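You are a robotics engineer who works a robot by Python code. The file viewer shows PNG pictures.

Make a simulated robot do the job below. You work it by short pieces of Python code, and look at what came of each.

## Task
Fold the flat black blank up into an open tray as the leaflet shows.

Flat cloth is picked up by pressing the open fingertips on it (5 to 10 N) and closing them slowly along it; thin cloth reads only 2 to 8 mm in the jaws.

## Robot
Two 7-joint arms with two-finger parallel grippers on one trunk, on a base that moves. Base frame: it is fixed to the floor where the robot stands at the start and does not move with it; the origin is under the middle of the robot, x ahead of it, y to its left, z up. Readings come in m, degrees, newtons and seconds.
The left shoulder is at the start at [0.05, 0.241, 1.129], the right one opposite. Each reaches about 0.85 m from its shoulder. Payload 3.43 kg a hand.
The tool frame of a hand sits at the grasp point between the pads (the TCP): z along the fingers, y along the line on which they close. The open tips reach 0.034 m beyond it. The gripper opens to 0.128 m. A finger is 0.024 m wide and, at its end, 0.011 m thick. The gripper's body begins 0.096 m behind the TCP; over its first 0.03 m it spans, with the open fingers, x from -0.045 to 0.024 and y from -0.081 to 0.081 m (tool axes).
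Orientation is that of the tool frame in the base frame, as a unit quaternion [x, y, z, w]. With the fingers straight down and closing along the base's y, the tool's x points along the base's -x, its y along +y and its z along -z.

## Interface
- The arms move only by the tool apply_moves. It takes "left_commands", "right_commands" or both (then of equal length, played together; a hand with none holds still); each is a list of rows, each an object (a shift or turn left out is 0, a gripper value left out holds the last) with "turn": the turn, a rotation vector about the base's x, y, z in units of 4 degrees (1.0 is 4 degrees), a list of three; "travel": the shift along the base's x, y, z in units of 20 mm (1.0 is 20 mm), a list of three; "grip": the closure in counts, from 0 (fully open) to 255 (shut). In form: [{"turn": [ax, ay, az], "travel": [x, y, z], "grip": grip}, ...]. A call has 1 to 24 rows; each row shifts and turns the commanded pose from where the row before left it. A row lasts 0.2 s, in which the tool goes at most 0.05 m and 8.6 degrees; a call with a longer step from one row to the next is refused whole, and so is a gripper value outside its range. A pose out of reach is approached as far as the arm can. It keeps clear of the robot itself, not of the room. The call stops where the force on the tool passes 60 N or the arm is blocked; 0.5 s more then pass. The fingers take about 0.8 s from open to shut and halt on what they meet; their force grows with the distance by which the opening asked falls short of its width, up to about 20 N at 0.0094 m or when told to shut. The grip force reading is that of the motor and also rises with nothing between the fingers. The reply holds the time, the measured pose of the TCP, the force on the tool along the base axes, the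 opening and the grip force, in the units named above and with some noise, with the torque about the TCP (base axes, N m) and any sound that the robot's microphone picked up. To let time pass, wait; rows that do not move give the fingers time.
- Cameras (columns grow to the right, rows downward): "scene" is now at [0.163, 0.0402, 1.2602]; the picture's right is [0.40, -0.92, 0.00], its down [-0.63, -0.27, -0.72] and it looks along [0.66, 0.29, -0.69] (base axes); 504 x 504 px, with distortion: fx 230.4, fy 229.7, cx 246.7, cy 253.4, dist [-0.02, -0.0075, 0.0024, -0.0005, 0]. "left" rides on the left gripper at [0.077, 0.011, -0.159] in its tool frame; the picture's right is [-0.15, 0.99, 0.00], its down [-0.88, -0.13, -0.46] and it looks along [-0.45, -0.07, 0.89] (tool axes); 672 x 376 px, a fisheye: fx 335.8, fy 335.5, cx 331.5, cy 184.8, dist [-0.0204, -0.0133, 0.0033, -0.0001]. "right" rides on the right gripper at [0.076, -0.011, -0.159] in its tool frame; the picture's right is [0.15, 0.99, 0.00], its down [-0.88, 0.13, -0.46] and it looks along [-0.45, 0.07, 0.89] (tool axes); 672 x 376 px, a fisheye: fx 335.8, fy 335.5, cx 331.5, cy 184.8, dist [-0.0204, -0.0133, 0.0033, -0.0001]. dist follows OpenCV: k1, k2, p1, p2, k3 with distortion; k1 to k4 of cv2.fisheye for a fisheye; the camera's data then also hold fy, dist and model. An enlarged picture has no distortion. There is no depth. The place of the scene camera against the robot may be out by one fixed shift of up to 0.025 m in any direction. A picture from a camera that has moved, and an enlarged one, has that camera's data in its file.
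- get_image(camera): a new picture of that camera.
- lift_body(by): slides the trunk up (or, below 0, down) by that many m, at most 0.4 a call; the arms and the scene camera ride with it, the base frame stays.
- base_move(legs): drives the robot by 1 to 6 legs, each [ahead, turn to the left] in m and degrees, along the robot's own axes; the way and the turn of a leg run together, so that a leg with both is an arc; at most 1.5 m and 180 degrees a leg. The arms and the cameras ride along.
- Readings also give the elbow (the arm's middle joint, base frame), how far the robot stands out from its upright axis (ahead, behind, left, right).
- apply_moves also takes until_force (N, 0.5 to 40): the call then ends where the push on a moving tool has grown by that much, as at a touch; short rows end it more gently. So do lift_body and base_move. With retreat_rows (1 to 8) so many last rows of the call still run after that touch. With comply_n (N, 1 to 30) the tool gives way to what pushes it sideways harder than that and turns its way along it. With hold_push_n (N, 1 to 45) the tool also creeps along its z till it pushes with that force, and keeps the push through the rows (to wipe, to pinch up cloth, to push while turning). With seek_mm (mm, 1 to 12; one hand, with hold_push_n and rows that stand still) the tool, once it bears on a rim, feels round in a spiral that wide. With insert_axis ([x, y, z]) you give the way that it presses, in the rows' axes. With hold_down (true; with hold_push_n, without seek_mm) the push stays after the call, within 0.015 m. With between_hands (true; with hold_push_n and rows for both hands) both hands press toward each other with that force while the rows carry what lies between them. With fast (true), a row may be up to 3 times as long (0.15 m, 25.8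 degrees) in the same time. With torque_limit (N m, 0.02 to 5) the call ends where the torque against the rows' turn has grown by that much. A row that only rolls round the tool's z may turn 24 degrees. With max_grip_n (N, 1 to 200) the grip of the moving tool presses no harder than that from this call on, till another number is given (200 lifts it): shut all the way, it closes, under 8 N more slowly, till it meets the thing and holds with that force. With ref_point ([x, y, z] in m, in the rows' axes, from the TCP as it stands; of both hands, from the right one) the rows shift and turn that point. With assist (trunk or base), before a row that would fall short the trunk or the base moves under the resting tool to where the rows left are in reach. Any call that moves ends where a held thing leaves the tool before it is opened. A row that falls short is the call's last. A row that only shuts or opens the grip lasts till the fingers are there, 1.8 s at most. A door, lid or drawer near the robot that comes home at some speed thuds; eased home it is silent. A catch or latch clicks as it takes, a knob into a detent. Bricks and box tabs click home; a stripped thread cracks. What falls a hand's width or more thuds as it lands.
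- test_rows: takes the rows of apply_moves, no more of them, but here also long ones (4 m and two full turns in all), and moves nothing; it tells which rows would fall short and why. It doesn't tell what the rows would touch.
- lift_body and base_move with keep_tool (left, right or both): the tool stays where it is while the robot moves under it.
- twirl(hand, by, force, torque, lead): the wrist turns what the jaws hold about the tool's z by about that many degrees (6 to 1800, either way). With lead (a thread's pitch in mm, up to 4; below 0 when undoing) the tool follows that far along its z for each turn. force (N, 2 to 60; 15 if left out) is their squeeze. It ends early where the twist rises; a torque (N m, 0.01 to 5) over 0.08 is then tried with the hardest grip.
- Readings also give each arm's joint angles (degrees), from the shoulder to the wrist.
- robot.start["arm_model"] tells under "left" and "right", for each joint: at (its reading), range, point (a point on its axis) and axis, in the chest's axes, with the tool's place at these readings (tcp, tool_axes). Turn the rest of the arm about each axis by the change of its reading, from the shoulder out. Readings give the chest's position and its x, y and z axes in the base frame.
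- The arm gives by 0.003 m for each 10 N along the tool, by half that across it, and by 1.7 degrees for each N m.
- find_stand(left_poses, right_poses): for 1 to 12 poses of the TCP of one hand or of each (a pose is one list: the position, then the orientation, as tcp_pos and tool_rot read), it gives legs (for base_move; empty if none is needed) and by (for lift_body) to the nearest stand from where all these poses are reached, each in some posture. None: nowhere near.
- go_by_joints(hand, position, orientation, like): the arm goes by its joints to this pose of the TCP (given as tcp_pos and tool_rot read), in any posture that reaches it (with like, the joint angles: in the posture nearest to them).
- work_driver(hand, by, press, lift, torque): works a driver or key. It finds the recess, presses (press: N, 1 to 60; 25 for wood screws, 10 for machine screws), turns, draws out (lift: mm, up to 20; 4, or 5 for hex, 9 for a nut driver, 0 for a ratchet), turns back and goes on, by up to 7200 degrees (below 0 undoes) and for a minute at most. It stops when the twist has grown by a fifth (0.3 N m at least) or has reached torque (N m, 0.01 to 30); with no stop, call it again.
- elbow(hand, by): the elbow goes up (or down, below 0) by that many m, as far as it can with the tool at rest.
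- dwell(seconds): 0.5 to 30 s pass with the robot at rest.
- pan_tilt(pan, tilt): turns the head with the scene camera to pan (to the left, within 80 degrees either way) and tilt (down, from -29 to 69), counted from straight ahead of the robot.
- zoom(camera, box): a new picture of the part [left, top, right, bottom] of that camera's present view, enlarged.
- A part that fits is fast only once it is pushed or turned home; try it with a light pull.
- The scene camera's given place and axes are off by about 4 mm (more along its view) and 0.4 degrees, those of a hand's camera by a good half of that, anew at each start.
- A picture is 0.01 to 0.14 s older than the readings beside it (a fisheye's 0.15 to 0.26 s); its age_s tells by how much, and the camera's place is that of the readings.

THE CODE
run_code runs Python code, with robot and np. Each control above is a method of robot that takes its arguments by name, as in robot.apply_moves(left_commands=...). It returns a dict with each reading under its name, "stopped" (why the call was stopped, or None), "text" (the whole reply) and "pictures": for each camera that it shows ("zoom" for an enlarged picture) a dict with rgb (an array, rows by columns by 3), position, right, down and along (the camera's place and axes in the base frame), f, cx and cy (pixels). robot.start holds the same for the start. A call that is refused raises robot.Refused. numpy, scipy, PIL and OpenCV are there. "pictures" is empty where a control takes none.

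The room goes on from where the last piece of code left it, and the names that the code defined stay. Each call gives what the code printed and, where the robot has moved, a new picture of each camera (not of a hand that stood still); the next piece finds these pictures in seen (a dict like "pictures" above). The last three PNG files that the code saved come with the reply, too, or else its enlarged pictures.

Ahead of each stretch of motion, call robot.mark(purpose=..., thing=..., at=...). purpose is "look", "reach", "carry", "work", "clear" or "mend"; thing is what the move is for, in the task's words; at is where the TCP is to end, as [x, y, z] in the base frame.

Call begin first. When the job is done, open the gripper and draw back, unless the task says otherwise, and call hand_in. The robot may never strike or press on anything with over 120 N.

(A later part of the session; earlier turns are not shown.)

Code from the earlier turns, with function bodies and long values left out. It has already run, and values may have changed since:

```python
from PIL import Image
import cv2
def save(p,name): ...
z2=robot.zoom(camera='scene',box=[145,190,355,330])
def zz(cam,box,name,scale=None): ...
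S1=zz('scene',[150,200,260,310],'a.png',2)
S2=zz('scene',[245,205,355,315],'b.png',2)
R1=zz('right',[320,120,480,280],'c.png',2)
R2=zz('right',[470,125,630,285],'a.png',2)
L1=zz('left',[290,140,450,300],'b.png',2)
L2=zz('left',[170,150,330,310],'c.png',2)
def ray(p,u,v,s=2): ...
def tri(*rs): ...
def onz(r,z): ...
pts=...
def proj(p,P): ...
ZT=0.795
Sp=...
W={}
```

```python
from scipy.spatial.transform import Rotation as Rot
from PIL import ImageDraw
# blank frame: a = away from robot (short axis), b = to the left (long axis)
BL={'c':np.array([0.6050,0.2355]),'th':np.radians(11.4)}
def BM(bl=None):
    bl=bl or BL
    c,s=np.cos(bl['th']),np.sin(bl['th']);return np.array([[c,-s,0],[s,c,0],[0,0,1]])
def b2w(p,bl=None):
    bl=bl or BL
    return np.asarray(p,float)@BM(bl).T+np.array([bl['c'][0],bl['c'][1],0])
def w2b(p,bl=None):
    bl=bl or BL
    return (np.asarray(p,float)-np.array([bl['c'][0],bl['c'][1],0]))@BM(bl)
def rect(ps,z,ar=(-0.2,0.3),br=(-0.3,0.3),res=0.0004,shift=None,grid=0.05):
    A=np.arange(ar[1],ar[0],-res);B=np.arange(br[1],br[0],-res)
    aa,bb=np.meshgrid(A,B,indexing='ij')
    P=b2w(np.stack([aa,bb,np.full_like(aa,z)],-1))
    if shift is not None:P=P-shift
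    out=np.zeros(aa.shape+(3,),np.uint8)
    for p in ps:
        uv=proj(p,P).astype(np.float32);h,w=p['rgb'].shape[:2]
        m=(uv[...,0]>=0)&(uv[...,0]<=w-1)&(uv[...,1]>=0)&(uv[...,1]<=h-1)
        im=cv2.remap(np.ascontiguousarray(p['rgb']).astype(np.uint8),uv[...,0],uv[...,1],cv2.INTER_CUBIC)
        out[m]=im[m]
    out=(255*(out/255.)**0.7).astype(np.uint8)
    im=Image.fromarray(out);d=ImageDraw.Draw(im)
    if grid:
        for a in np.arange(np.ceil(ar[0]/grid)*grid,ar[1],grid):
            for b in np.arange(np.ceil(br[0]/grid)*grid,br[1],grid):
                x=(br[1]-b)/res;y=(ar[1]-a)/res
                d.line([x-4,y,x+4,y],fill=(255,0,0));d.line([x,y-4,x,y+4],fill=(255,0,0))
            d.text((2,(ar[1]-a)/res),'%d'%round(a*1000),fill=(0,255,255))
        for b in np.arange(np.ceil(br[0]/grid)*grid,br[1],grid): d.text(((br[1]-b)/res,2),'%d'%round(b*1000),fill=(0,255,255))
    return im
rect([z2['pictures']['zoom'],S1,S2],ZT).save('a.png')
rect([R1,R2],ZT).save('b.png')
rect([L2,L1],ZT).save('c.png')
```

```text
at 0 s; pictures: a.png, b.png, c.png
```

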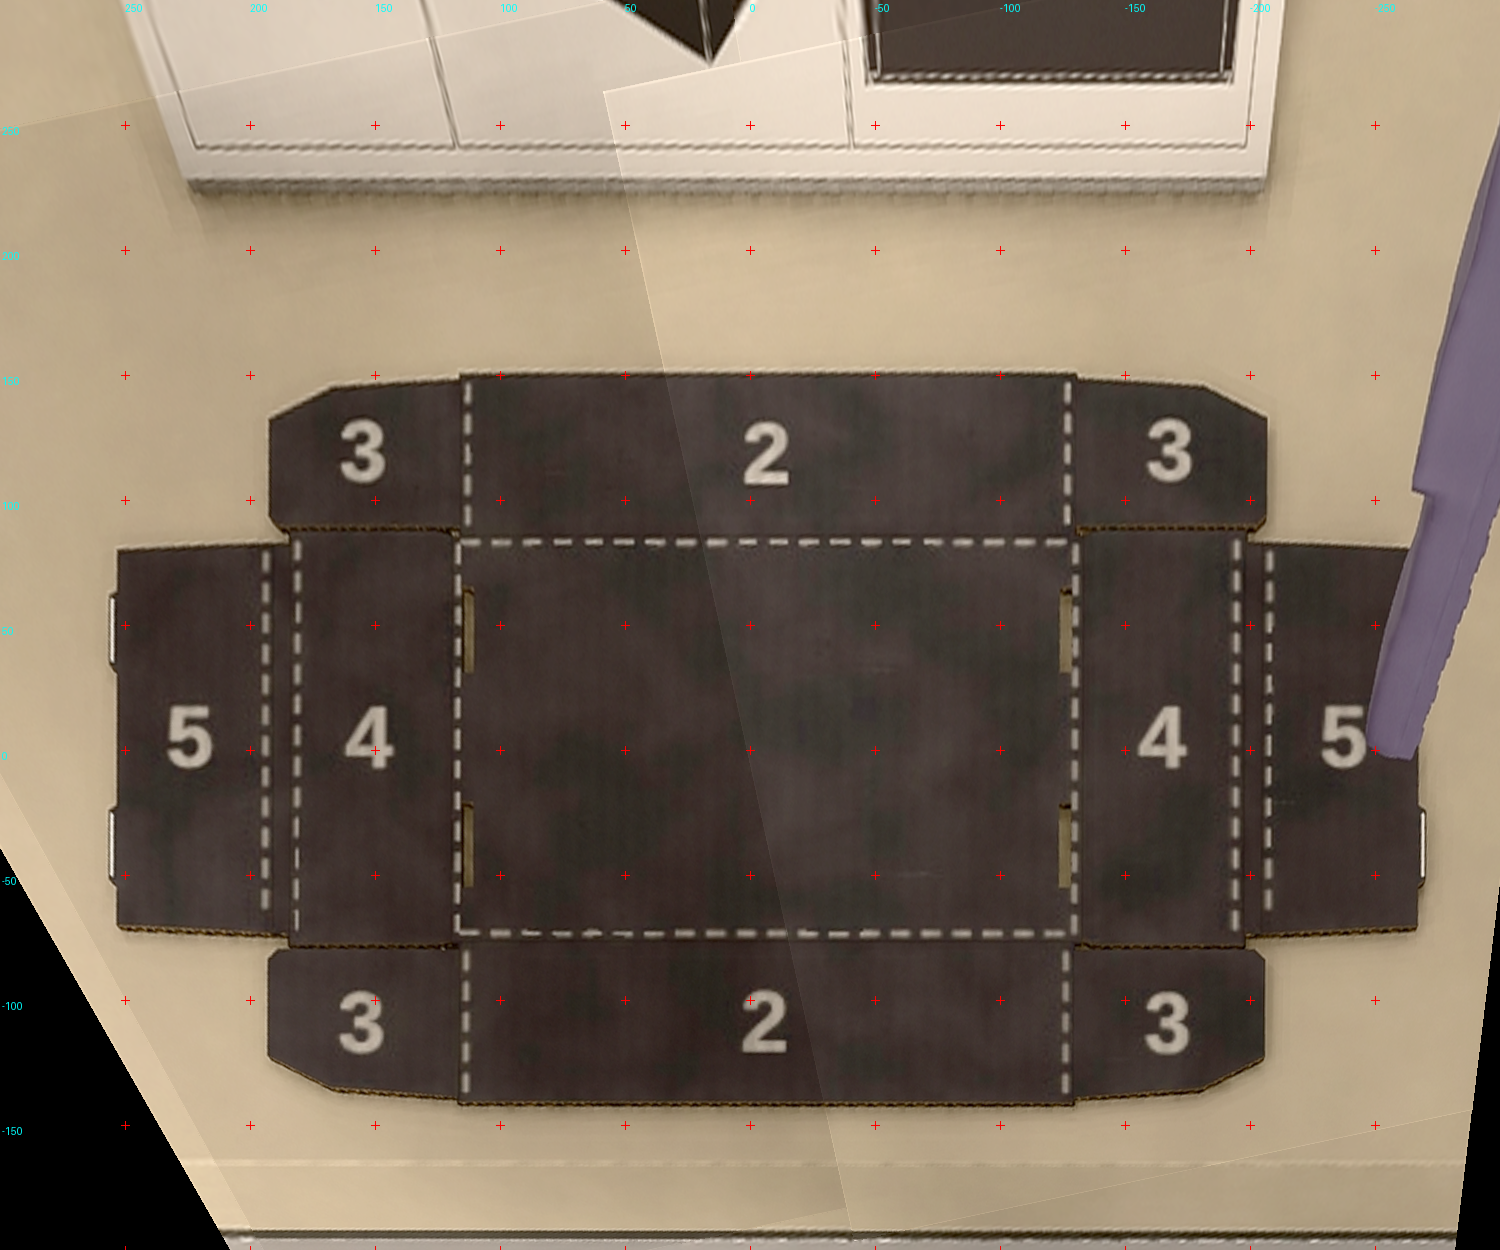

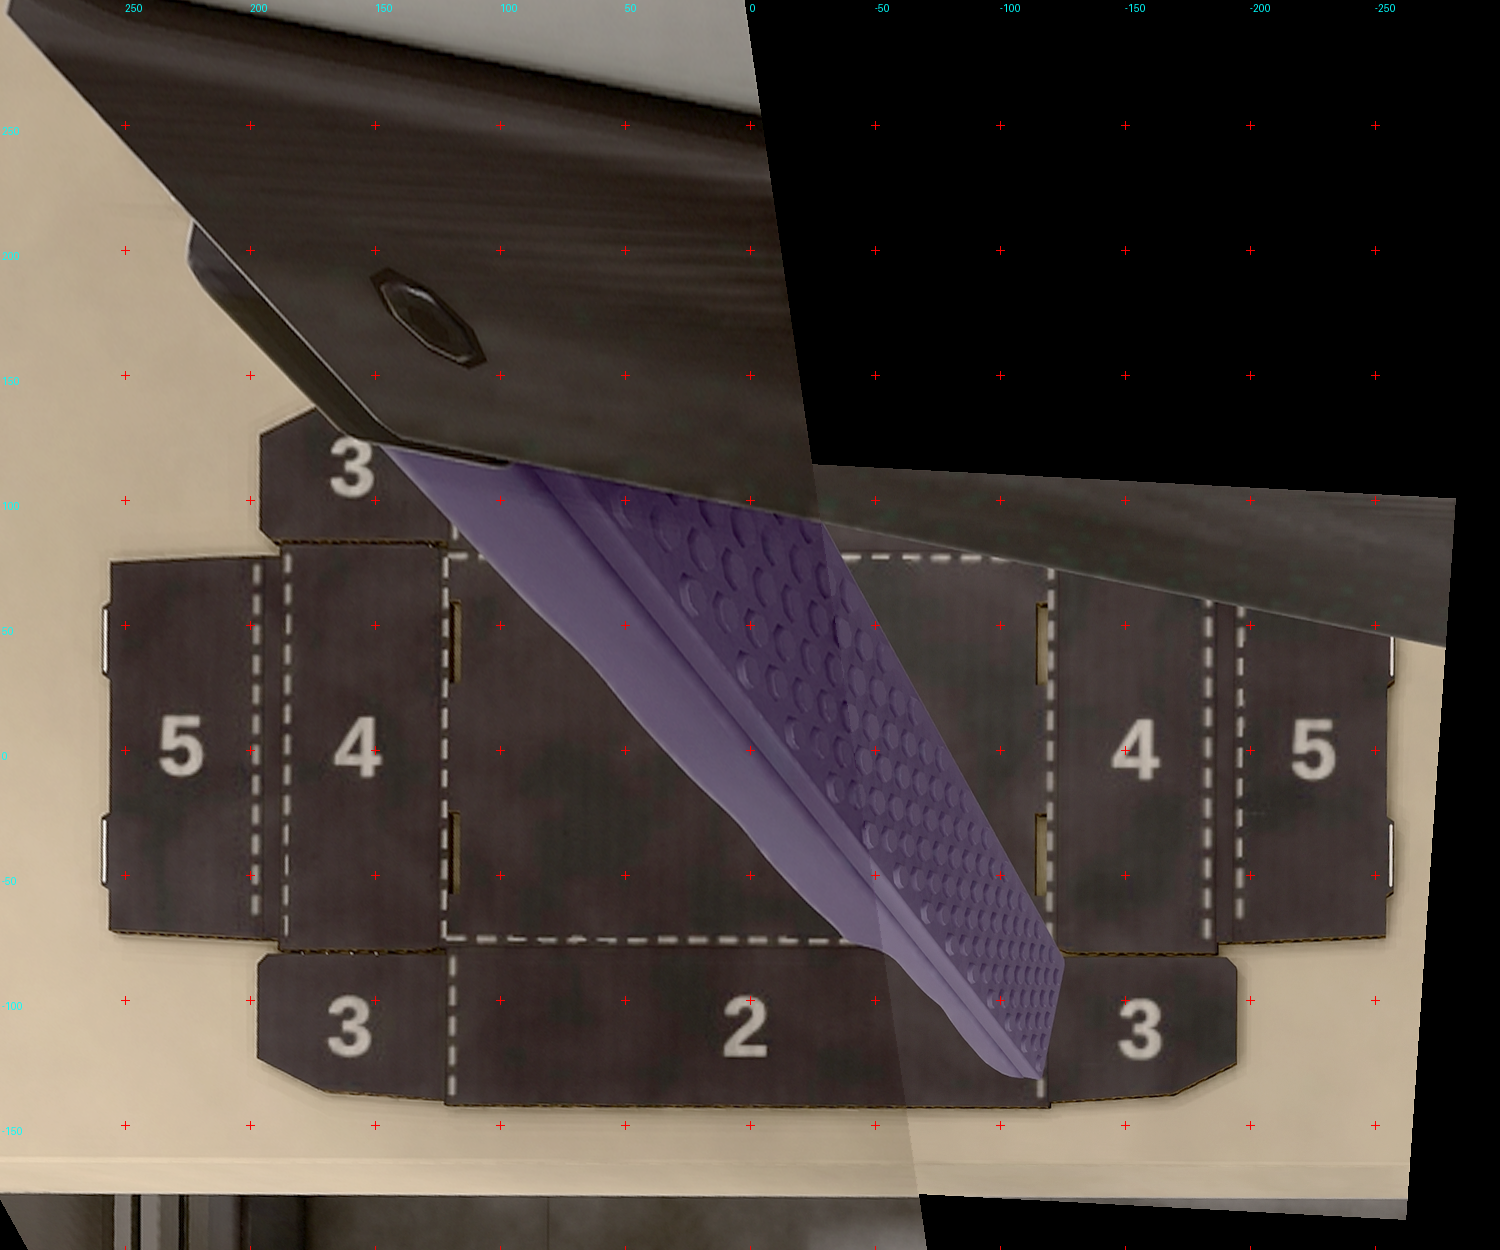

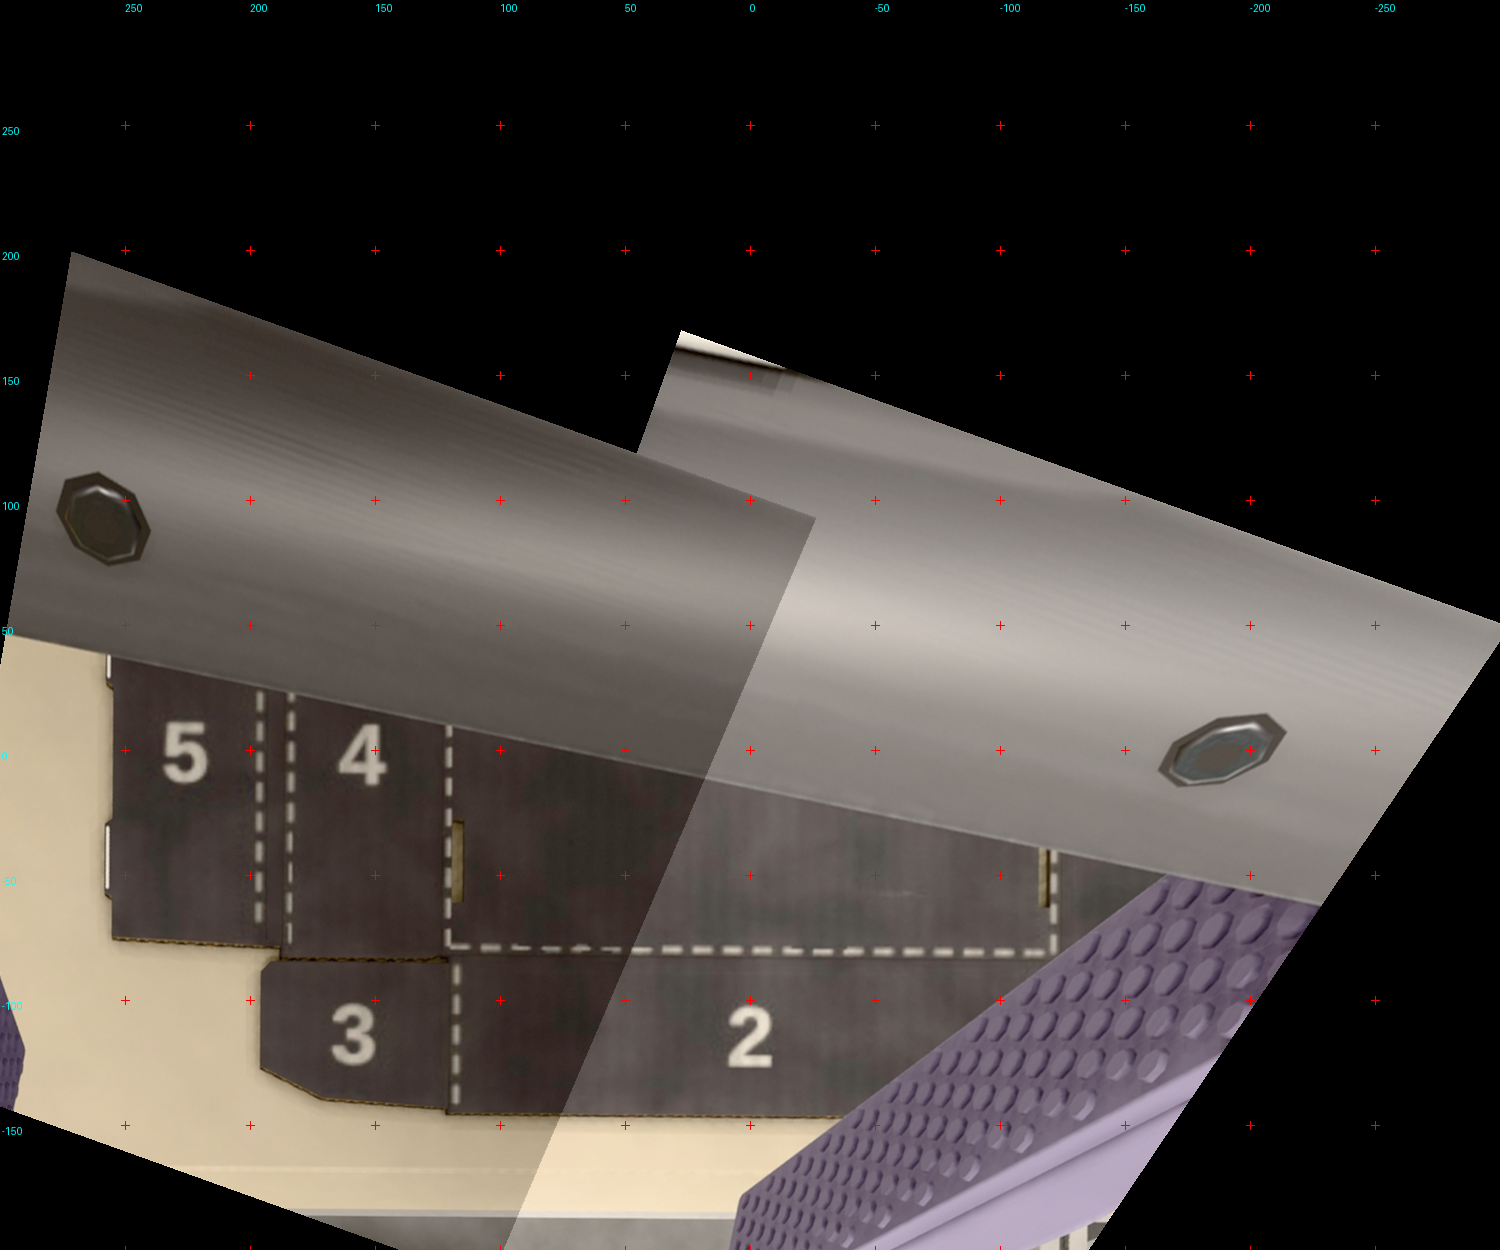

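```python
P0=robot.start['pictures']
for k in P0: 
    Image.fromarray(P0[k]['rgb']).resize((P0[k]['rgb'].shape[1]*2,P0[k]['rgb'].shape[0]*2),Image.LANCZOS).save(k+'.png')
```

```text
at 0 s; pictures: scene.png, right.png, left.png
```

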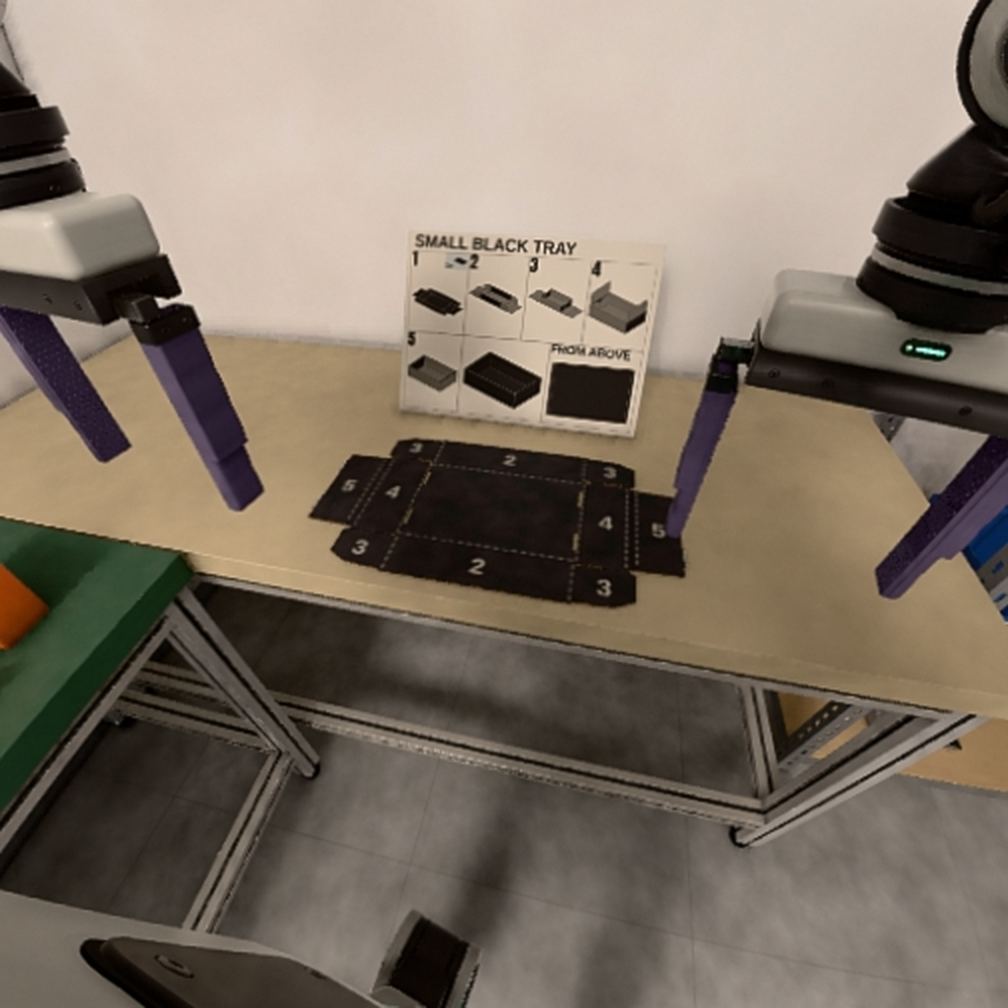

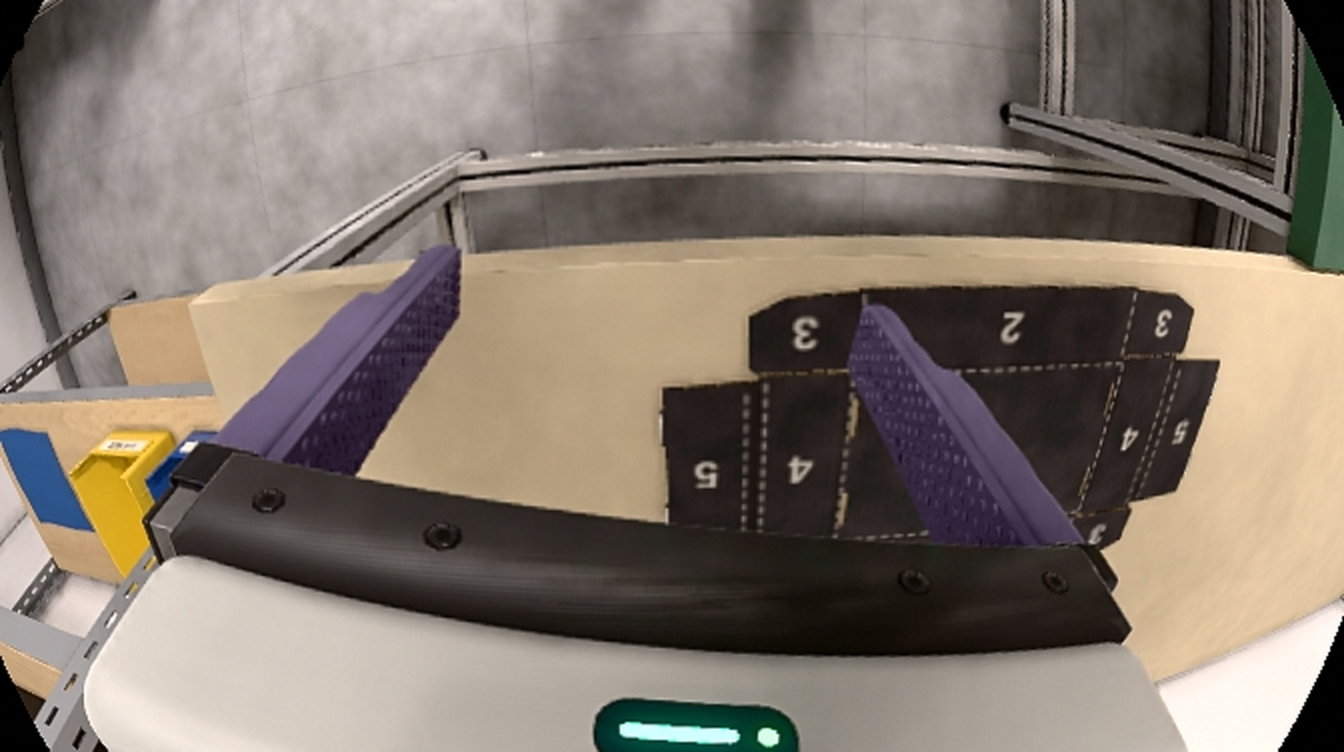

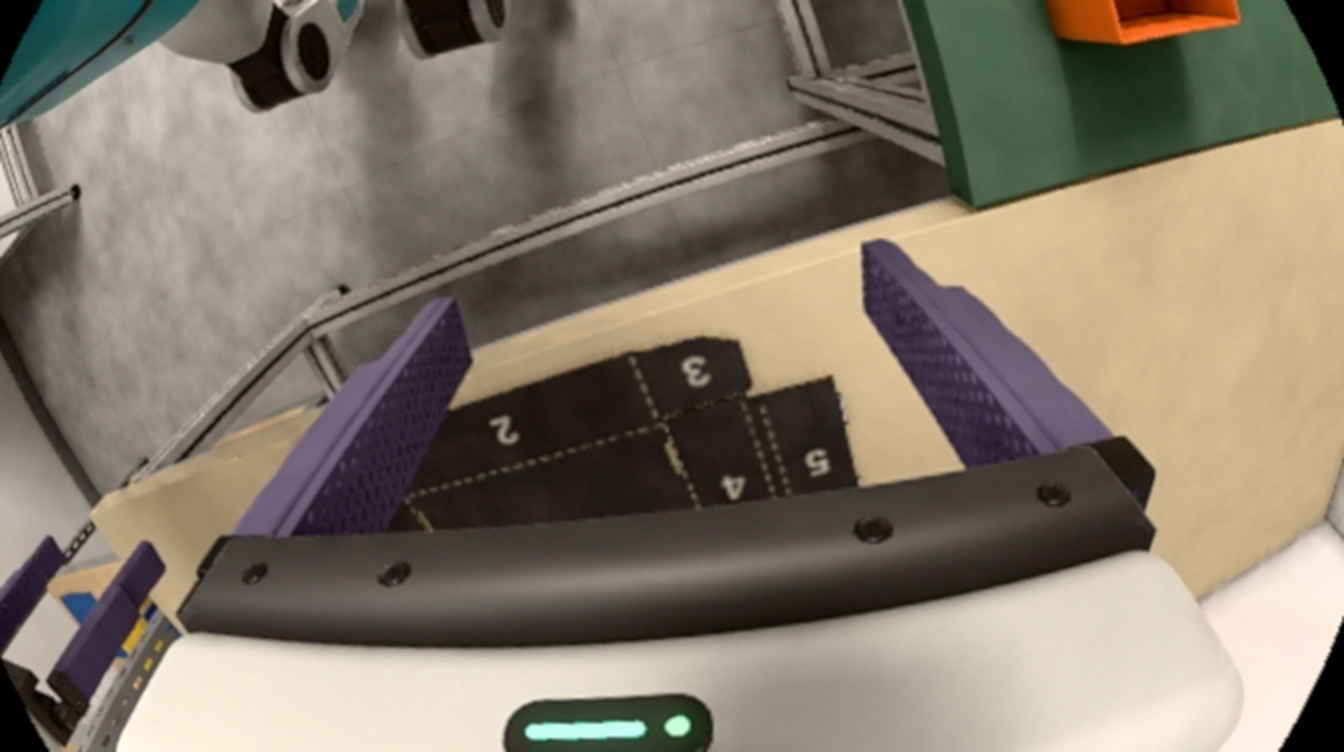

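```python
F1=zz('scene',[315,160,435,280],'a.png',2)
F2=zz('scene',[30,140,150,260],'b.png',2)
F3=zz('scene',[404,210,504,310],'c.png',2)
```

```text
at 0 s; pictures: a.png, b.png, c.png
```

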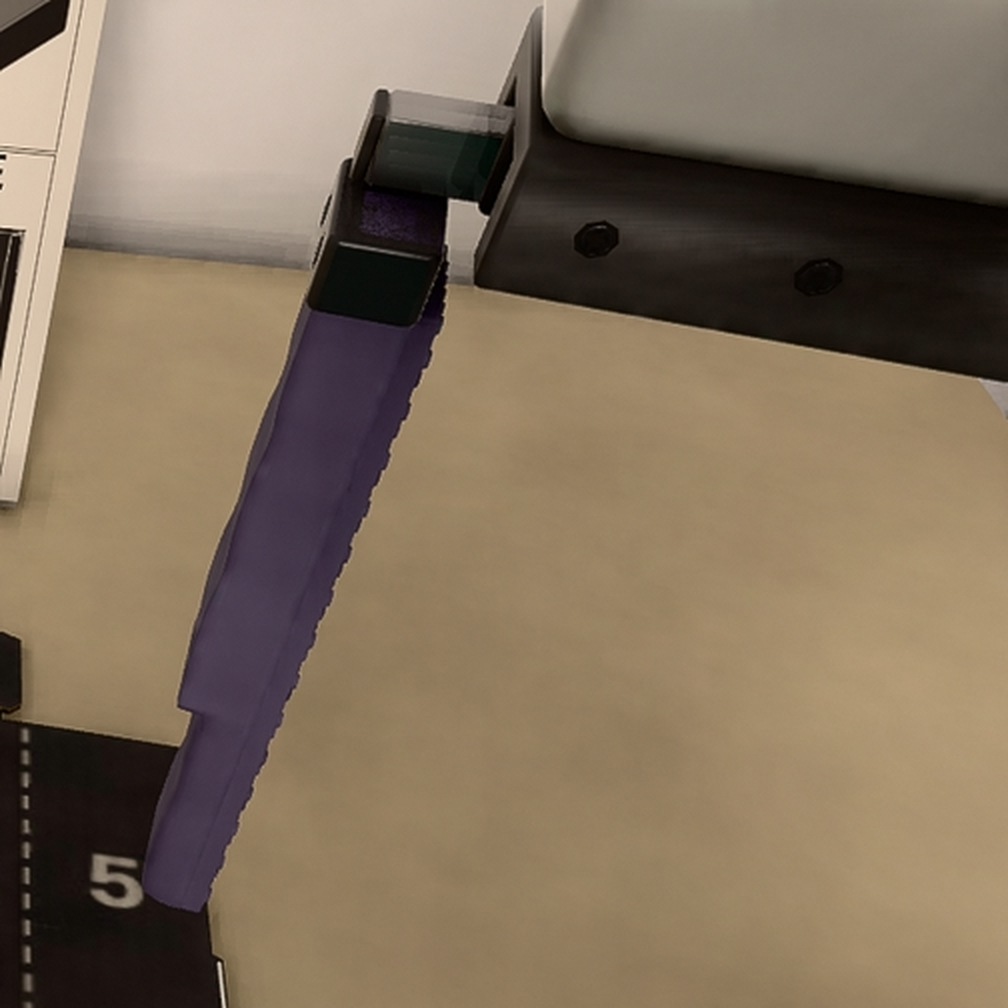

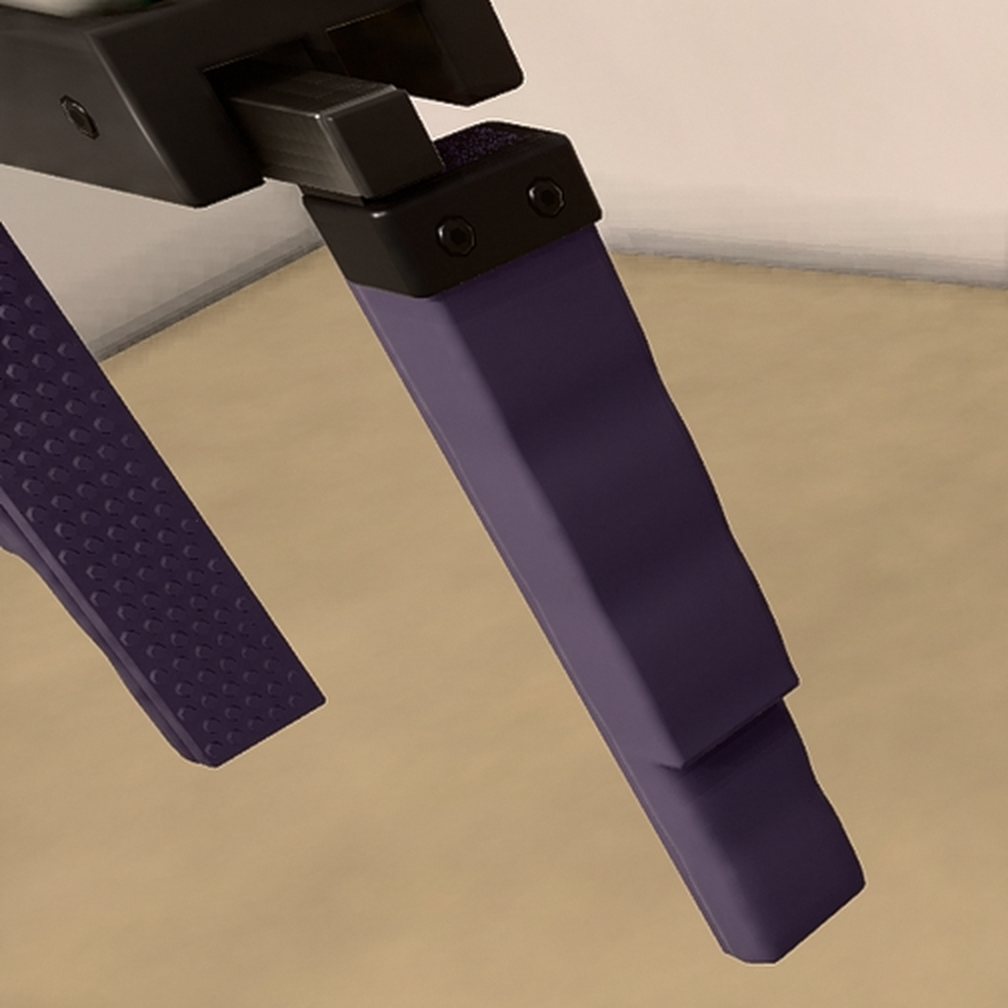

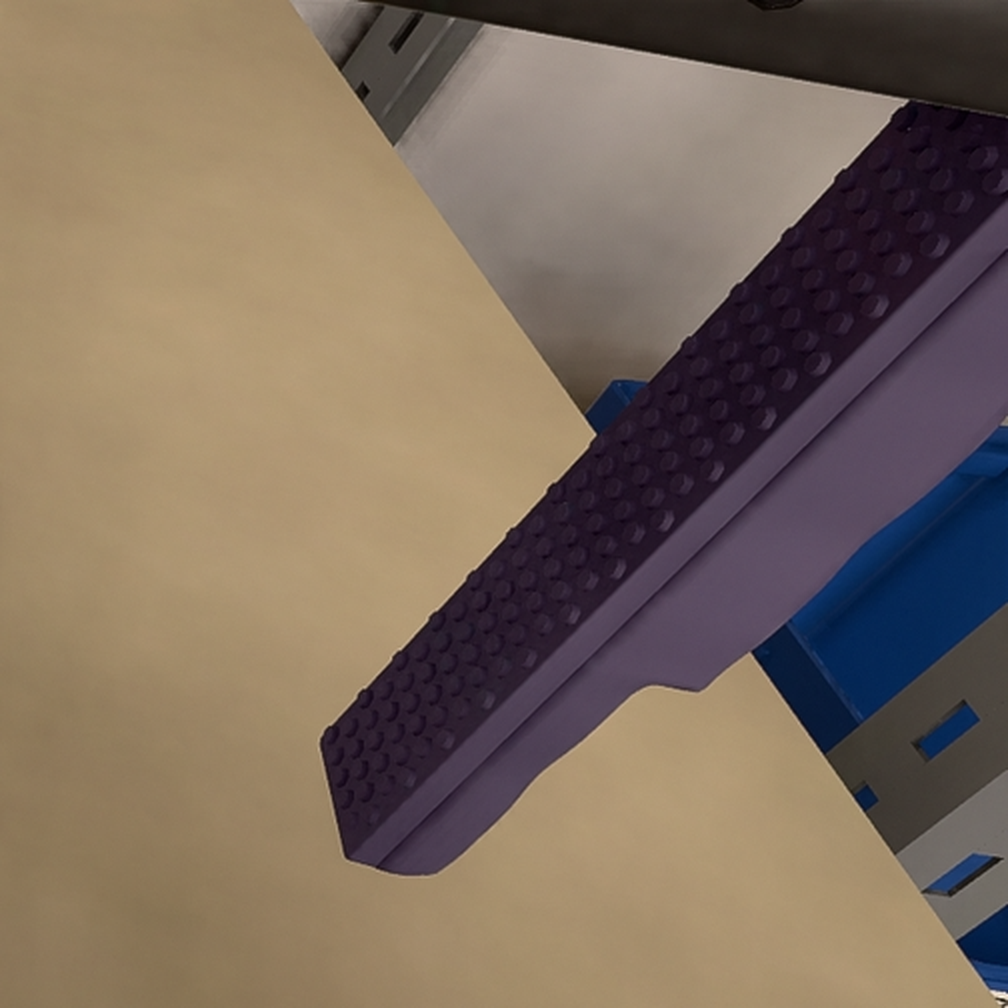

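```python
def gray(p,u,v,s=2):
    u=(u+0.5)/s-0.5; v=(v+0.5)/s-0.5
    if p.get('model')=='radial':
        K=np.array([[p['f'],0,p['cx']],[0,p['fy'],p['cy']],[0,0,1]])
        x,y=cv2.undistortPoints(np.array([[[u,v]]],float),K,np.array(p['dist']))[0,0];d=np.array([x,y,1])
    elif p.get('model')=='fisheye':
        a=(u-p['cx'])/p['f'];b=(v-p['cy'])/p['fy'];td=np.hypot(a,b);k=p['dist'];t=td
        for i in range(30): t=td/(1+k[0]*t**2+k[1]*t**4+k[2]*t**6+k[3]*t**8)
        d=np.array([np.sin(t)*a/td,np.sin(t)*b/td,np.cos(t)])
    else: d=np.array([(u-p['cx'])/p['f'],(v-p['cy'])/p['f'],1])
    d=d[0]*p['right']+d[1]*p['down']+d[2]*p['along']
    return np.array(p['position']),d/np.linalg.norm(d)
S,R,L=P0['scene'],P0['right'],P0['left']
def show(n,x): 
    print(n,x[0],x[1],'blank',w2b(x[0]))
show('green corner top',tri(gray(S,183,555),gray(L,975,207),gray(R,1316,270)))
show('green foot',tri(gray(S,310,770),gray(L,793,85),gray(R,1008,113)))
show('table foot R',tri(gray(S,738,836),gray(L,343,290),gray(R,478,155)))
show('crossbar R',tri(gray(S,765,805),gray(L,310,325),gray(R,460,168)))
for n,(u,v) in {'green edge':(0,745),}.items(): print(n,w2b(onz(gray(S,u,v),0.80)))
print('crossbar',w2b(onz(gray(S,500,745),0.17)),w2b(onz(gray(R,760,150),0.17)))
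print('castor',onz(gray(L,262,108),0.05),onz(gray(L,425,55),0.05),onz(gray(L,490,40),0.05),onz(gray(S,415,912),0.1),onz(gray(S,480,950),0.1))
print('robot',w2b([0,0,0]))
show('leaflet top L',tri(gray(S,408,231),(b2w([0.23,0.221,0.79]),b2w([0.25,0,1],{'c':[0,0],'th':BL['th']})/np.hypot(.25,1))))
for u,v in [(408,231),(665,246)]:
    o,d=gray(S,u,v);o=w2b(o);d=d@BM()
    for a in (0.23,0.28,0.33,0.38): print(o+d*(a-o[0])/d[0])
print('wall',w2b(onz(gray(S,300,345),0.792)),w2b(onz(gray(S,680,378),0.792)))
```

```text
green corner top [0.3621 0.5848 0.7938] [0.0046, 0.0032, 0.0042] blank [-0.1691  0.3904  0.7938]
green foot [0.3202 0.6015 0.0067] [0.0026, 0.0029, 0.0029] blank [-0.2068  0.4151  0.0067]
table foot R [ 0.5857 -0.3768 -0.0119] [0.0149, 0.0115, 0.004] blank [-0.14   -0.5964 -0.0119]
crossbar R [ 0.5755 -0.3438  0.2136] [0.0228, 0.0146, 0.0101] blank [-0.1434 -0.562   0.2136]
green edge [-0.4248  0.3946  0.8   ]
crossbar [-0.1043 -0.0402  0.17  ] [-0.1422 -0.1016  0.17  ]
castor [ 0.1454 -0.4101  0.05  ] [ 0.1476 -0.0409  0.05  ] [0.1507 0.083  0.05  ] [0.1866 0.2146 0.1   ] [0.1864 0.0777 0.1   ]
robot [-0.6396 -0.1113  0.    ]
leaflet top L [0.8636 0.503  1.08  ] [0.0106, 0.0106] blank [0.3064 0.2111 1.08  ]
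[0.23   0.17   1.0976]
[0.28   0.1895 1.086 ]
[0.33   0.2091 1.0744]
[0.38   0.2286 1.0629]
[ 0.23   -0.1851  1.0973]
[ 0.28   -0.1909  1.0857]
[ 0.33   -0.1967  1.0741]
[ 0.38   -0.2025  1.0624]
wall [0.4584 0.562  0.792 ] [ 0.4763 -0.3039  0.792 ]
at 0 s; pictures: none, as the robot has not moved
```

```python
robot.mark(purpose='look',thing='the blank and the floor before the table',at=[0.605,0.236,0.795])
r=robot.pan_tilt(pan=0,tilt=60)
print(r['text'])
S=robot.get_image(camera='scene')['pictures']['scene']
Image.fromarray(S['rgb']).resize((1008,1008),Image.LANCZOS).save('a.png')
print({k:v for k,v in S.items() if k!='rgb'})
zz('left',[0,0,280,120],'b.png',2)
```

```text
clock: 1.3
left_tcp_pos: [0.3108, 0.3656, 1.0771]
left_tool_rot: [0.0, 1.0, 0.0, 0.0]
left_ft_force: [-0.4, -0.5, 0.4]
left_torque: [-0.01, 0.02, -0.01]
left_grip_width: 0.1279
left_grip_force: 0.2
left_joint angles: [9.2, 121.6, 10.8, 119.4, 127.2, -91.1, 30.3]
left_elbow: [0.0439, 0.5027, 1.2964]
right_tcp_pos: [0.4372, -0.049, 1.0419]
right_tool_rot: [0.0, 1.0, 0.0, 0.001]
right_ft_force: [-0.7, 0.1, -0.3]
right_torque: [0.01, 0.01, 0.0]
right_grip_width: 0.1283
right_grip_force: 0.1
right_joint angles: [102.9, 19.0, -79.4, 90.6, -77.2, 104.4, -105.6]
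right_elbow: [0.3394, -0.3227, 1.197]
trunk travel left (down, up): [-0.3, 0.101]
robot x, y, heading: [0.0005, -0.0015, 0.0]
stands out: [0.483, 0.28, 0.578, 0.386]
chest position: [0.0002, -0.001, 1.1289]
chest axes: [[1.0, 0.0, 0.0], [0.0, 1.0, 0.0], [0.0, 0.0, 1.0]]
head pan, tilt: [0.0, 59.9]
{'position': array([0.1499, 0.    , 1.2344]), 'right': array([ 0.0001, -1.    ,  0.    ]), 'down': array([-0.8655, -0.0001, -0.5009]), 'along': array([ 0.5009,  0.    , -0.8655]), 'f': 230.4, 'cx': 246.7, 'cy': 253.4, 'fy': 229.7, 'dist': array([-0.02  , -0.0075,  0.0024, -0.0005,  0.    ]), 'model': 'radial', 'age_s': 0.047}
at 1 s; pictures: scene, a.png, b.png
```

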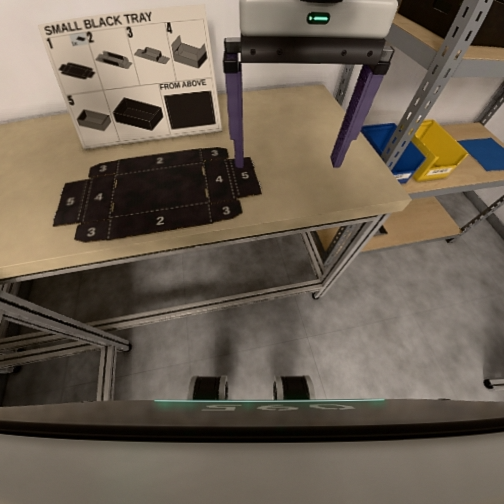

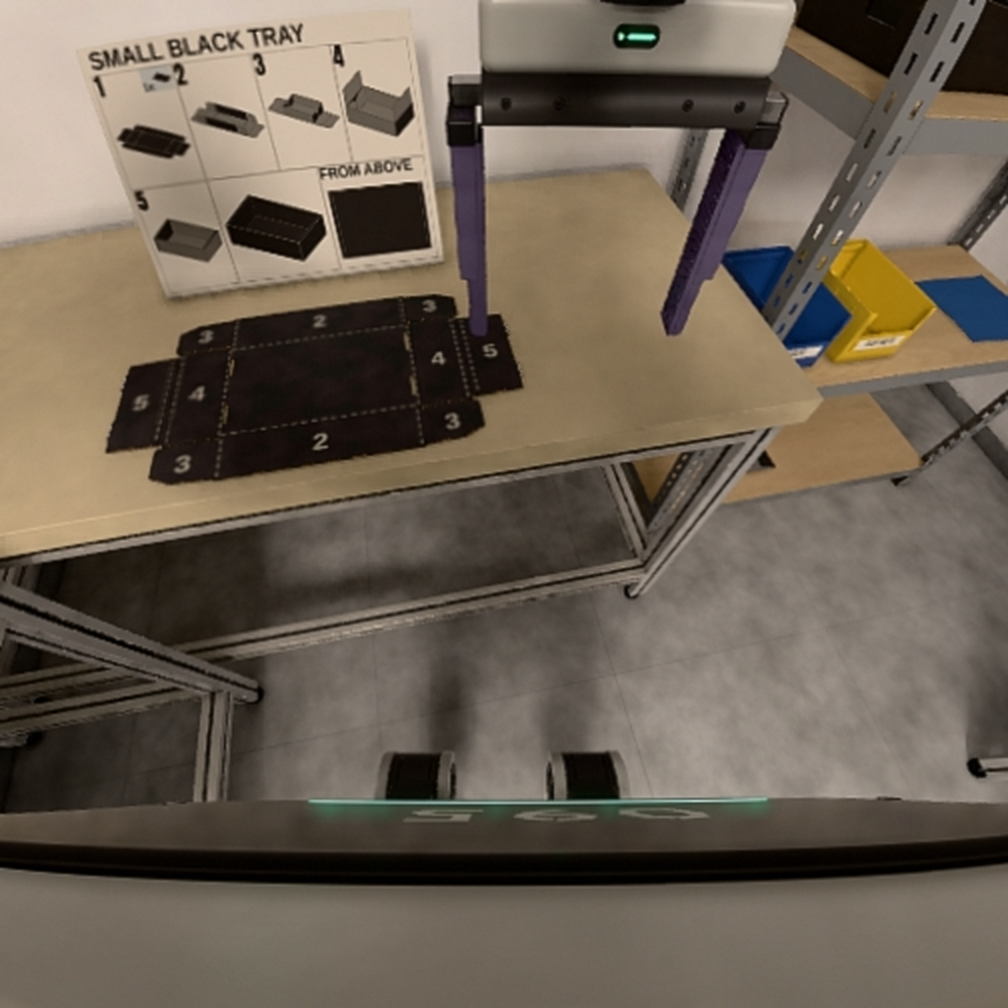

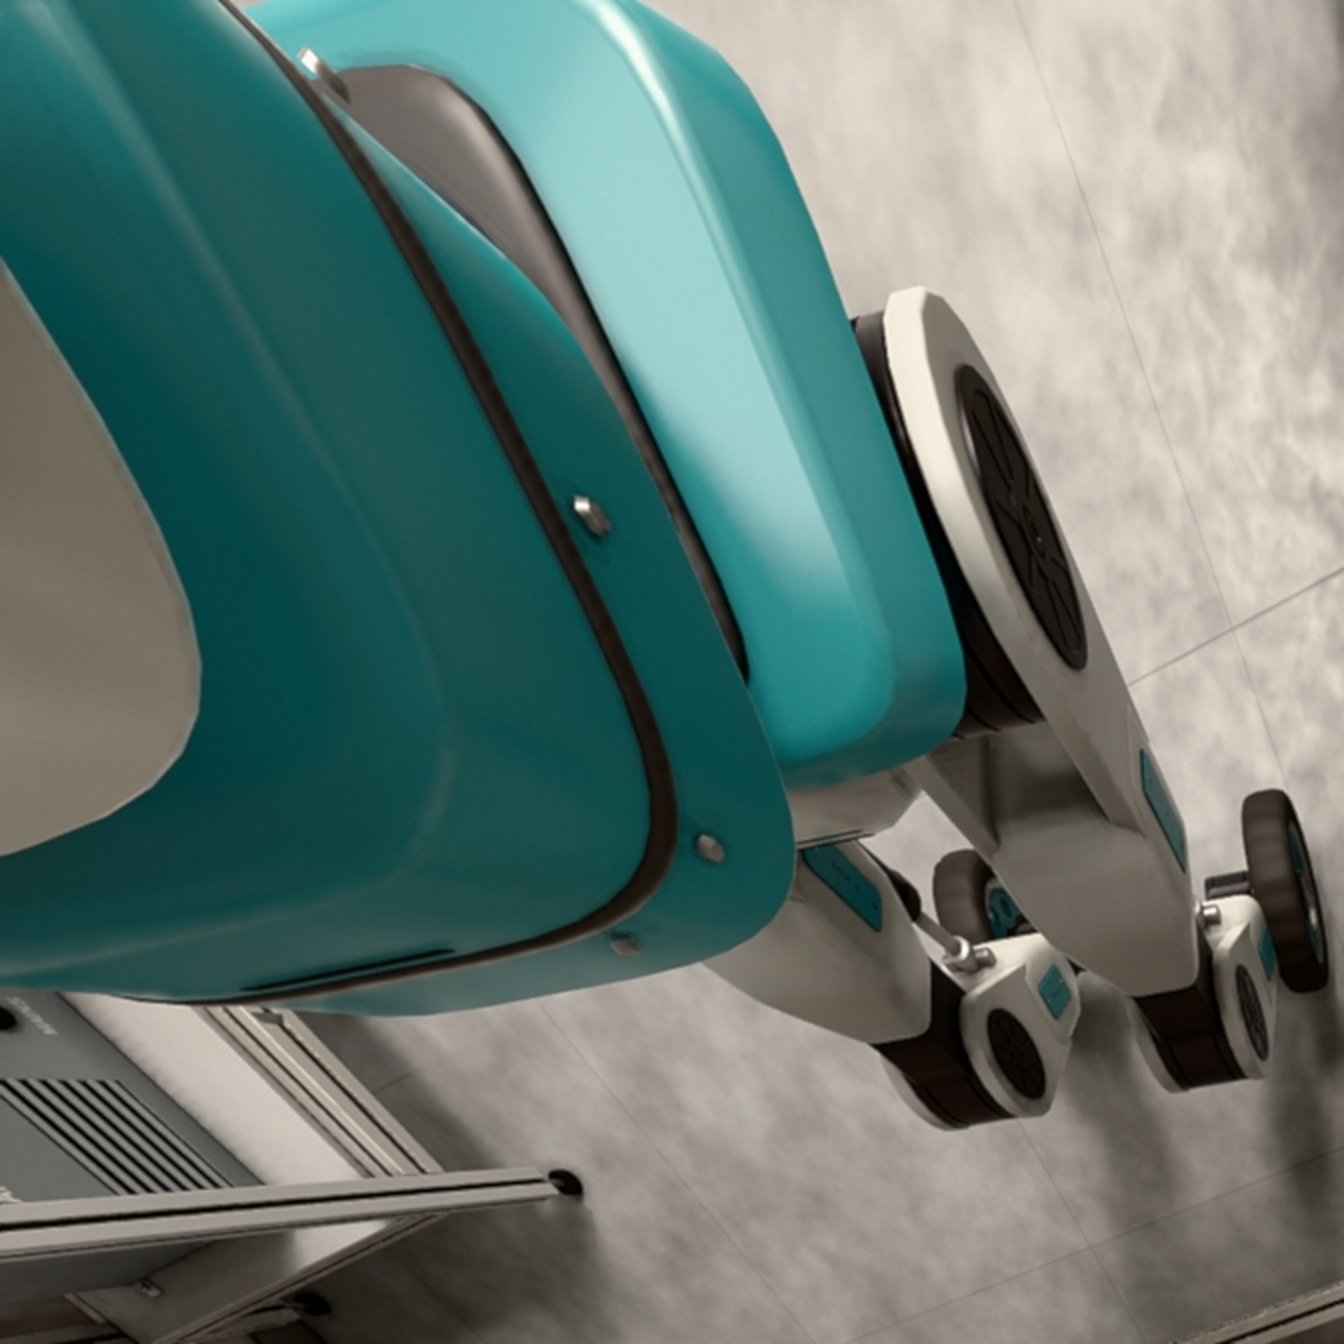

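```python
from scipy.optimize import least_squares
AM=robot.start['arm_model']
def fk(h,q):
    m=AM[h];Rm=np.eye(3);t=np.zeros(3);P=[]
    for i in range(7):
        p=np.array(m['point'][i]);ax=np.array(m['axis'][i]);ax=ax/np.linalg.norm(ax)
        P.append(Rm@p+t)
        Ri=Rot.from_rotvec(ax*np.radians(q[i]-m['at'][i])).as_matrix()
        t=t+Rm@(p-Ri@p);Rm=Rm@Ri
    return Rm@np.array(m['tcp'])+t, Rm@np.array(m['tool_axes']).T, np.array(P)
def ik(h,pos,Rt,q0,w=0.002):
    rg=np.array(AM[h]['range']);mid=rg.mean(1);hw=(rg[:,1]-rg[:,0])/2
    def f(q):
        p,Rm,_=fk(h,q)
        return np.r_[(p-pos)*10,Rot.from_matrix(Rm@Rt.T).as_rotvec()*2,w*np.radians(q-q0),0.003*((q-mid)/hw)**5]
    s=least_squares(f,np.clip(q0,rg[:,0]+1,rg[:,1]-1),bounds=(rg[:,0],rg[:,1]),x_scale=57)
    p,Rm,P=fk(h,s.x)
    return s.x,np.linalg.norm(p-pos),P[3]
R0=np.diag([-1.,1,-1])
def ORI(yaw=0,ta=0,tb=0):
    # in blank axes: yaw about z first, then tilt about b, then about a
    return (Rot.from_euler('x',ta,degrees=True)*Rot.from_euler('y',tb,degrees=True)*Rot.from_euler('z',yaw,degrees=True)).as_matrix()@R0
TIP=0.034
def chain(h,seq,ra,rb,q,dz=0):
    ch=np.array([ra,rb,1.129+dz]);p0,Rc,_=fk(h,q)
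    for n,tip,Rt in seq:
        p1=np.array(tip)+[0,0,0.792]-Rt[:,2]*TIP-ch
        rv=Rot.from_matrix(Rt@Rc.T).as_rotvec()
        for s in np.linspace(0,1,7)[1:]:
            q,e,el=ik(h,p0+(p1-p0)*s,Rot.from_rotvec(rv*s).as_matrix()@Rc,q)
        print('%-10s'%n,np.round(q).astype(int),round(e,4),el+ch)
        p0,Rc=p1,Rt
seqL=[('near',[-0.10,0.035,0],ORI(-90)),('far',[0.10,0.035,0],ORI(-90)),('earN',[-0.1,0.17,0.02],ORI(-90)),('earF',[0.1,0.17,0.02],ORI(-90)),('hold',[0,0.04,0],ORI(-90,-30)),('hold0',[0,0.04,0],ORI(0,-30)),('5',[0,0.23,0],ORI(0)),('5up',[0,0.1,0.14],ORI(0))]
seqR=[('hold',[0,-0.035,0],ORI(0,35)),('earN',[-0.1,-0.17,0.02],ORI(0)),('earF',[0.1,-0.17,0.02],ORI(0)),('5',[0,-0.23,0],ORI(0)),('5up',[0,-0.1,0.14],ORI(0)),('hold90',[0,-0.035,0],ORI(-90,35))]
for ra,rb in [(-0.45,0.0),(-0.45,-0.03)]:
    print(ra,rb)
    chain('left',seqL,ra,rb,np.array(AM['left']['at']));chain('right',seqR,ra,rb,np.array(AM['right']['at']))
```

```text
-0.45 0.0
near       [-66 147  54 127  92 -47  -3] 0.0539 [-0.1497  0.3965  1.2276]
far        [-66 147  51 103 103 -40 -29] 0.0963 [-0.1496  0.397   1.2266]
earN       [-61 143  47 126  96 -58 -11] 0.0 [-0.1687  0.416   1.2406]
earF       [-66 147  48  92 111 -53 -43] 0.0334 [-0.1497  0.3976  1.2257]
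hold       [-66 147  40 108 131 -23 -51] 0.0261 [-0.1499  0.3992  1.2237]
hold0      [-66 147  40 108 131 -23  39] 0.0261 [-0.1499  0.3992  1.2237]
5          [-63 143  41 104 106 -55  53] 0.0 [-0.1648  0.4174  1.2296]
5up        [-66 147  74 104 109 -78  67] 0.0132 [-0.1506  0.394   1.2338]
hold       [  73   42  -89  101  -83   53 -129] 0.0 [-0.168  -0.4352  1.058 ]
earN       [  89   48  -99  126  -96   83 -101] 0.0 [-0.1775 -0.4578  1.1215]
earF       [  90   29  -99   75  -88   81 -133] 0.0 [-0.1182 -0.372   1.1267]
5          [  89   49 -100  104  -94   79 -124] 0.0 [-0.182  -0.4623  1.1198]
5up        [ 109   28 -101   98  -74   86 -112] 0.0 [-0.1317 -0.3698  1.2184]
hold90     [ 79  42 -96 101 -79  49 -40] 0.0 [-0.1621 -0.4345  1.0787]
-0.45 -0.03
near       [-66 147  53 126  93 -50  -4] 0.0386 [-0.1497  0.3666  1.2272]
far        [-66 147  50 102 105 -42 -32] 0.0817 [-0.1496  0.3672  1.2263]
earN       [-57 139  42 127  96 -56 -16] 0.0 [-0.1881  0.405   1.2475]
earF       [-66 147  46  89 113 -55 -47] 0.0241 [-0.1497  0.368   1.2252]
hold       [-66 147  38 105 138 -26 -60] 0.0108 [-0.15    0.3697  1.2231]
hold0      [-66 147  38 105 138 -26  30] 0.0108 [-0.15    0.3697  1.2231]
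5          [-61 140  37 104 107 -54  48] 0.0 [-0.1775  0.4005  1.2346]
5up        [-66 147  73 101 109 -82  64] 0.0021 [-0.1506  0.364   1.2335]
hold       [  74   38  -90  100  -85   52 -125] 0.0 [-0.1531 -0.4451  1.0561]
earN       [  90   42 -100  124  -96   82  -97] 0.0 [-0.1553 -0.4624  1.1249]
earF       [  90   24  -99   74  -87   81 -131] 0.0 [-0.1094 -0.381   1.1272]
5          [  89   44 -101  104  -94   79 -120] 0.0 [-0.1652 -0.4743  1.1207]
5up        [ 109   23 -101   95  -73   85 -110] 0.0 [-0.1217 -0.3743  1.2209]
hold90     [ 79  38 -96 100 -81  48 -36] 0.0 [-0.1473 -0.4442  1.0767]
at 1 s; pictures: none, as the robot has not moved
```

```python
rng=np.random.default_rng(0)
ch=np.array([-0.45,-0.02,1.129])
rg=np.array(AM['left']['range'])
sols=[]
for i in range(40):
    q0=rng.uniform(rg[:,0],rg[:,1])
    q,e,el=ik('left',np.array([-0.085,0.035,0.792+0.034+0.06])-ch,ORI(-90),q0)
    if e<1e-3 and abs(el[2]+1.129-1.15)<0.1: print(np.round(q).astype(int),el+ch)
```

```text
[  79   24  -79  114   83 -100   -2] [-0.1143  0.3304  1.0748]
[ 82  25 -83 114  85 -96  -1] [-0.1124  0.3329  1.0926]
[  77   24  -78  114   82 -101   -2] [-0.115   0.3295  1.0698]
[ 93  25 -95 114  91 -86  -1] [-0.1108  0.3338  1.1431]
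at 1 s; pictures: none, as the robot has not moved
```

```python
def legs_end(legs,x=0.0005,y=-0.0015,h=0.):
    for s,t in legs:
        t=np.radians(t)
        for i in range(100):
            x+=s/100*np.cos(h+t/200);y+=s/100*np.sin(h+t/200);h+=t/100
    return np.array([x,y,np.degrees(h)])
goal=b2w([-0.45,-0.015,0])
mk=lambda v:[[0.04,float(v[0])],[float(v[1]),0.0],[0.04,float(11.4-v[0])]]
s=least_squares(lambda v:legs_end(mk(v))[:2]-goal[:2],[40,0.13]);legs=mk(s.x);print(legs,goal)
robot.mark(purpose='reach',thing='the flat black blank',at=[0.605,0.236,1.04])
r=robot.base_move(legs=legs)
print(r['text'])
```

```text
[[0.04, 45.968734837674454], [0.1380283298638944, 0.0], [0.04, -34.568734837674455]] [0.1668 0.1319 0.    ]
clock: 6.5
left_tcp_pos: [0.4001, 0.5516, 1.0766]
left_tool_rot: [-0.097, 0.995, 0.0, -0.001]
left_ft_force: [-0.3, 1.3, 0.2]
left_torque: [0.02, 0.0, 0.01]
left_grip_width: 0.1279
left_grip_force: 0.0
left_joint angles: [9.2, 121.6, 10.8, 119.5, 127.2, -91.1, 30.3]
left_elbow: [0.1126, 0.635, 1.2947]
right_tcp_pos: [0.6049, 0.1682, 1.0427]
right_tool_rot: [-0.098, 0.995, 0.0, 0.0]
right_ft_force: [0.5, -0.3, -0.2]
right_torque: [0.02, -0.02, 0.02]
right_grip_width: 0.1283
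right_grip_force: 0.0
right_joint angles: [102.9, 19.0, -79.4, 90.7, -77.2, 104.4, -105.6]
right_elbow: [0.5607, -0.1212, 1.1992]
trunk travel left (down, up): [-0.3, 0.101]
robot x, y, heading: [0.167, 0.137, 11.5]
stands out: [0.483, 0.28, 0.577, 0.386]
chest position: [0.166, 0.1324, 1.1282]
chest axes: [[0.981, 0.1939, -0.0002], [-0.1939, 0.981, 0.0001], [0.0002, -0.0001, 1.0]]
head pan, tilt: [0.0, 59.9]
at 7 s; pictures: scene, right, left
```

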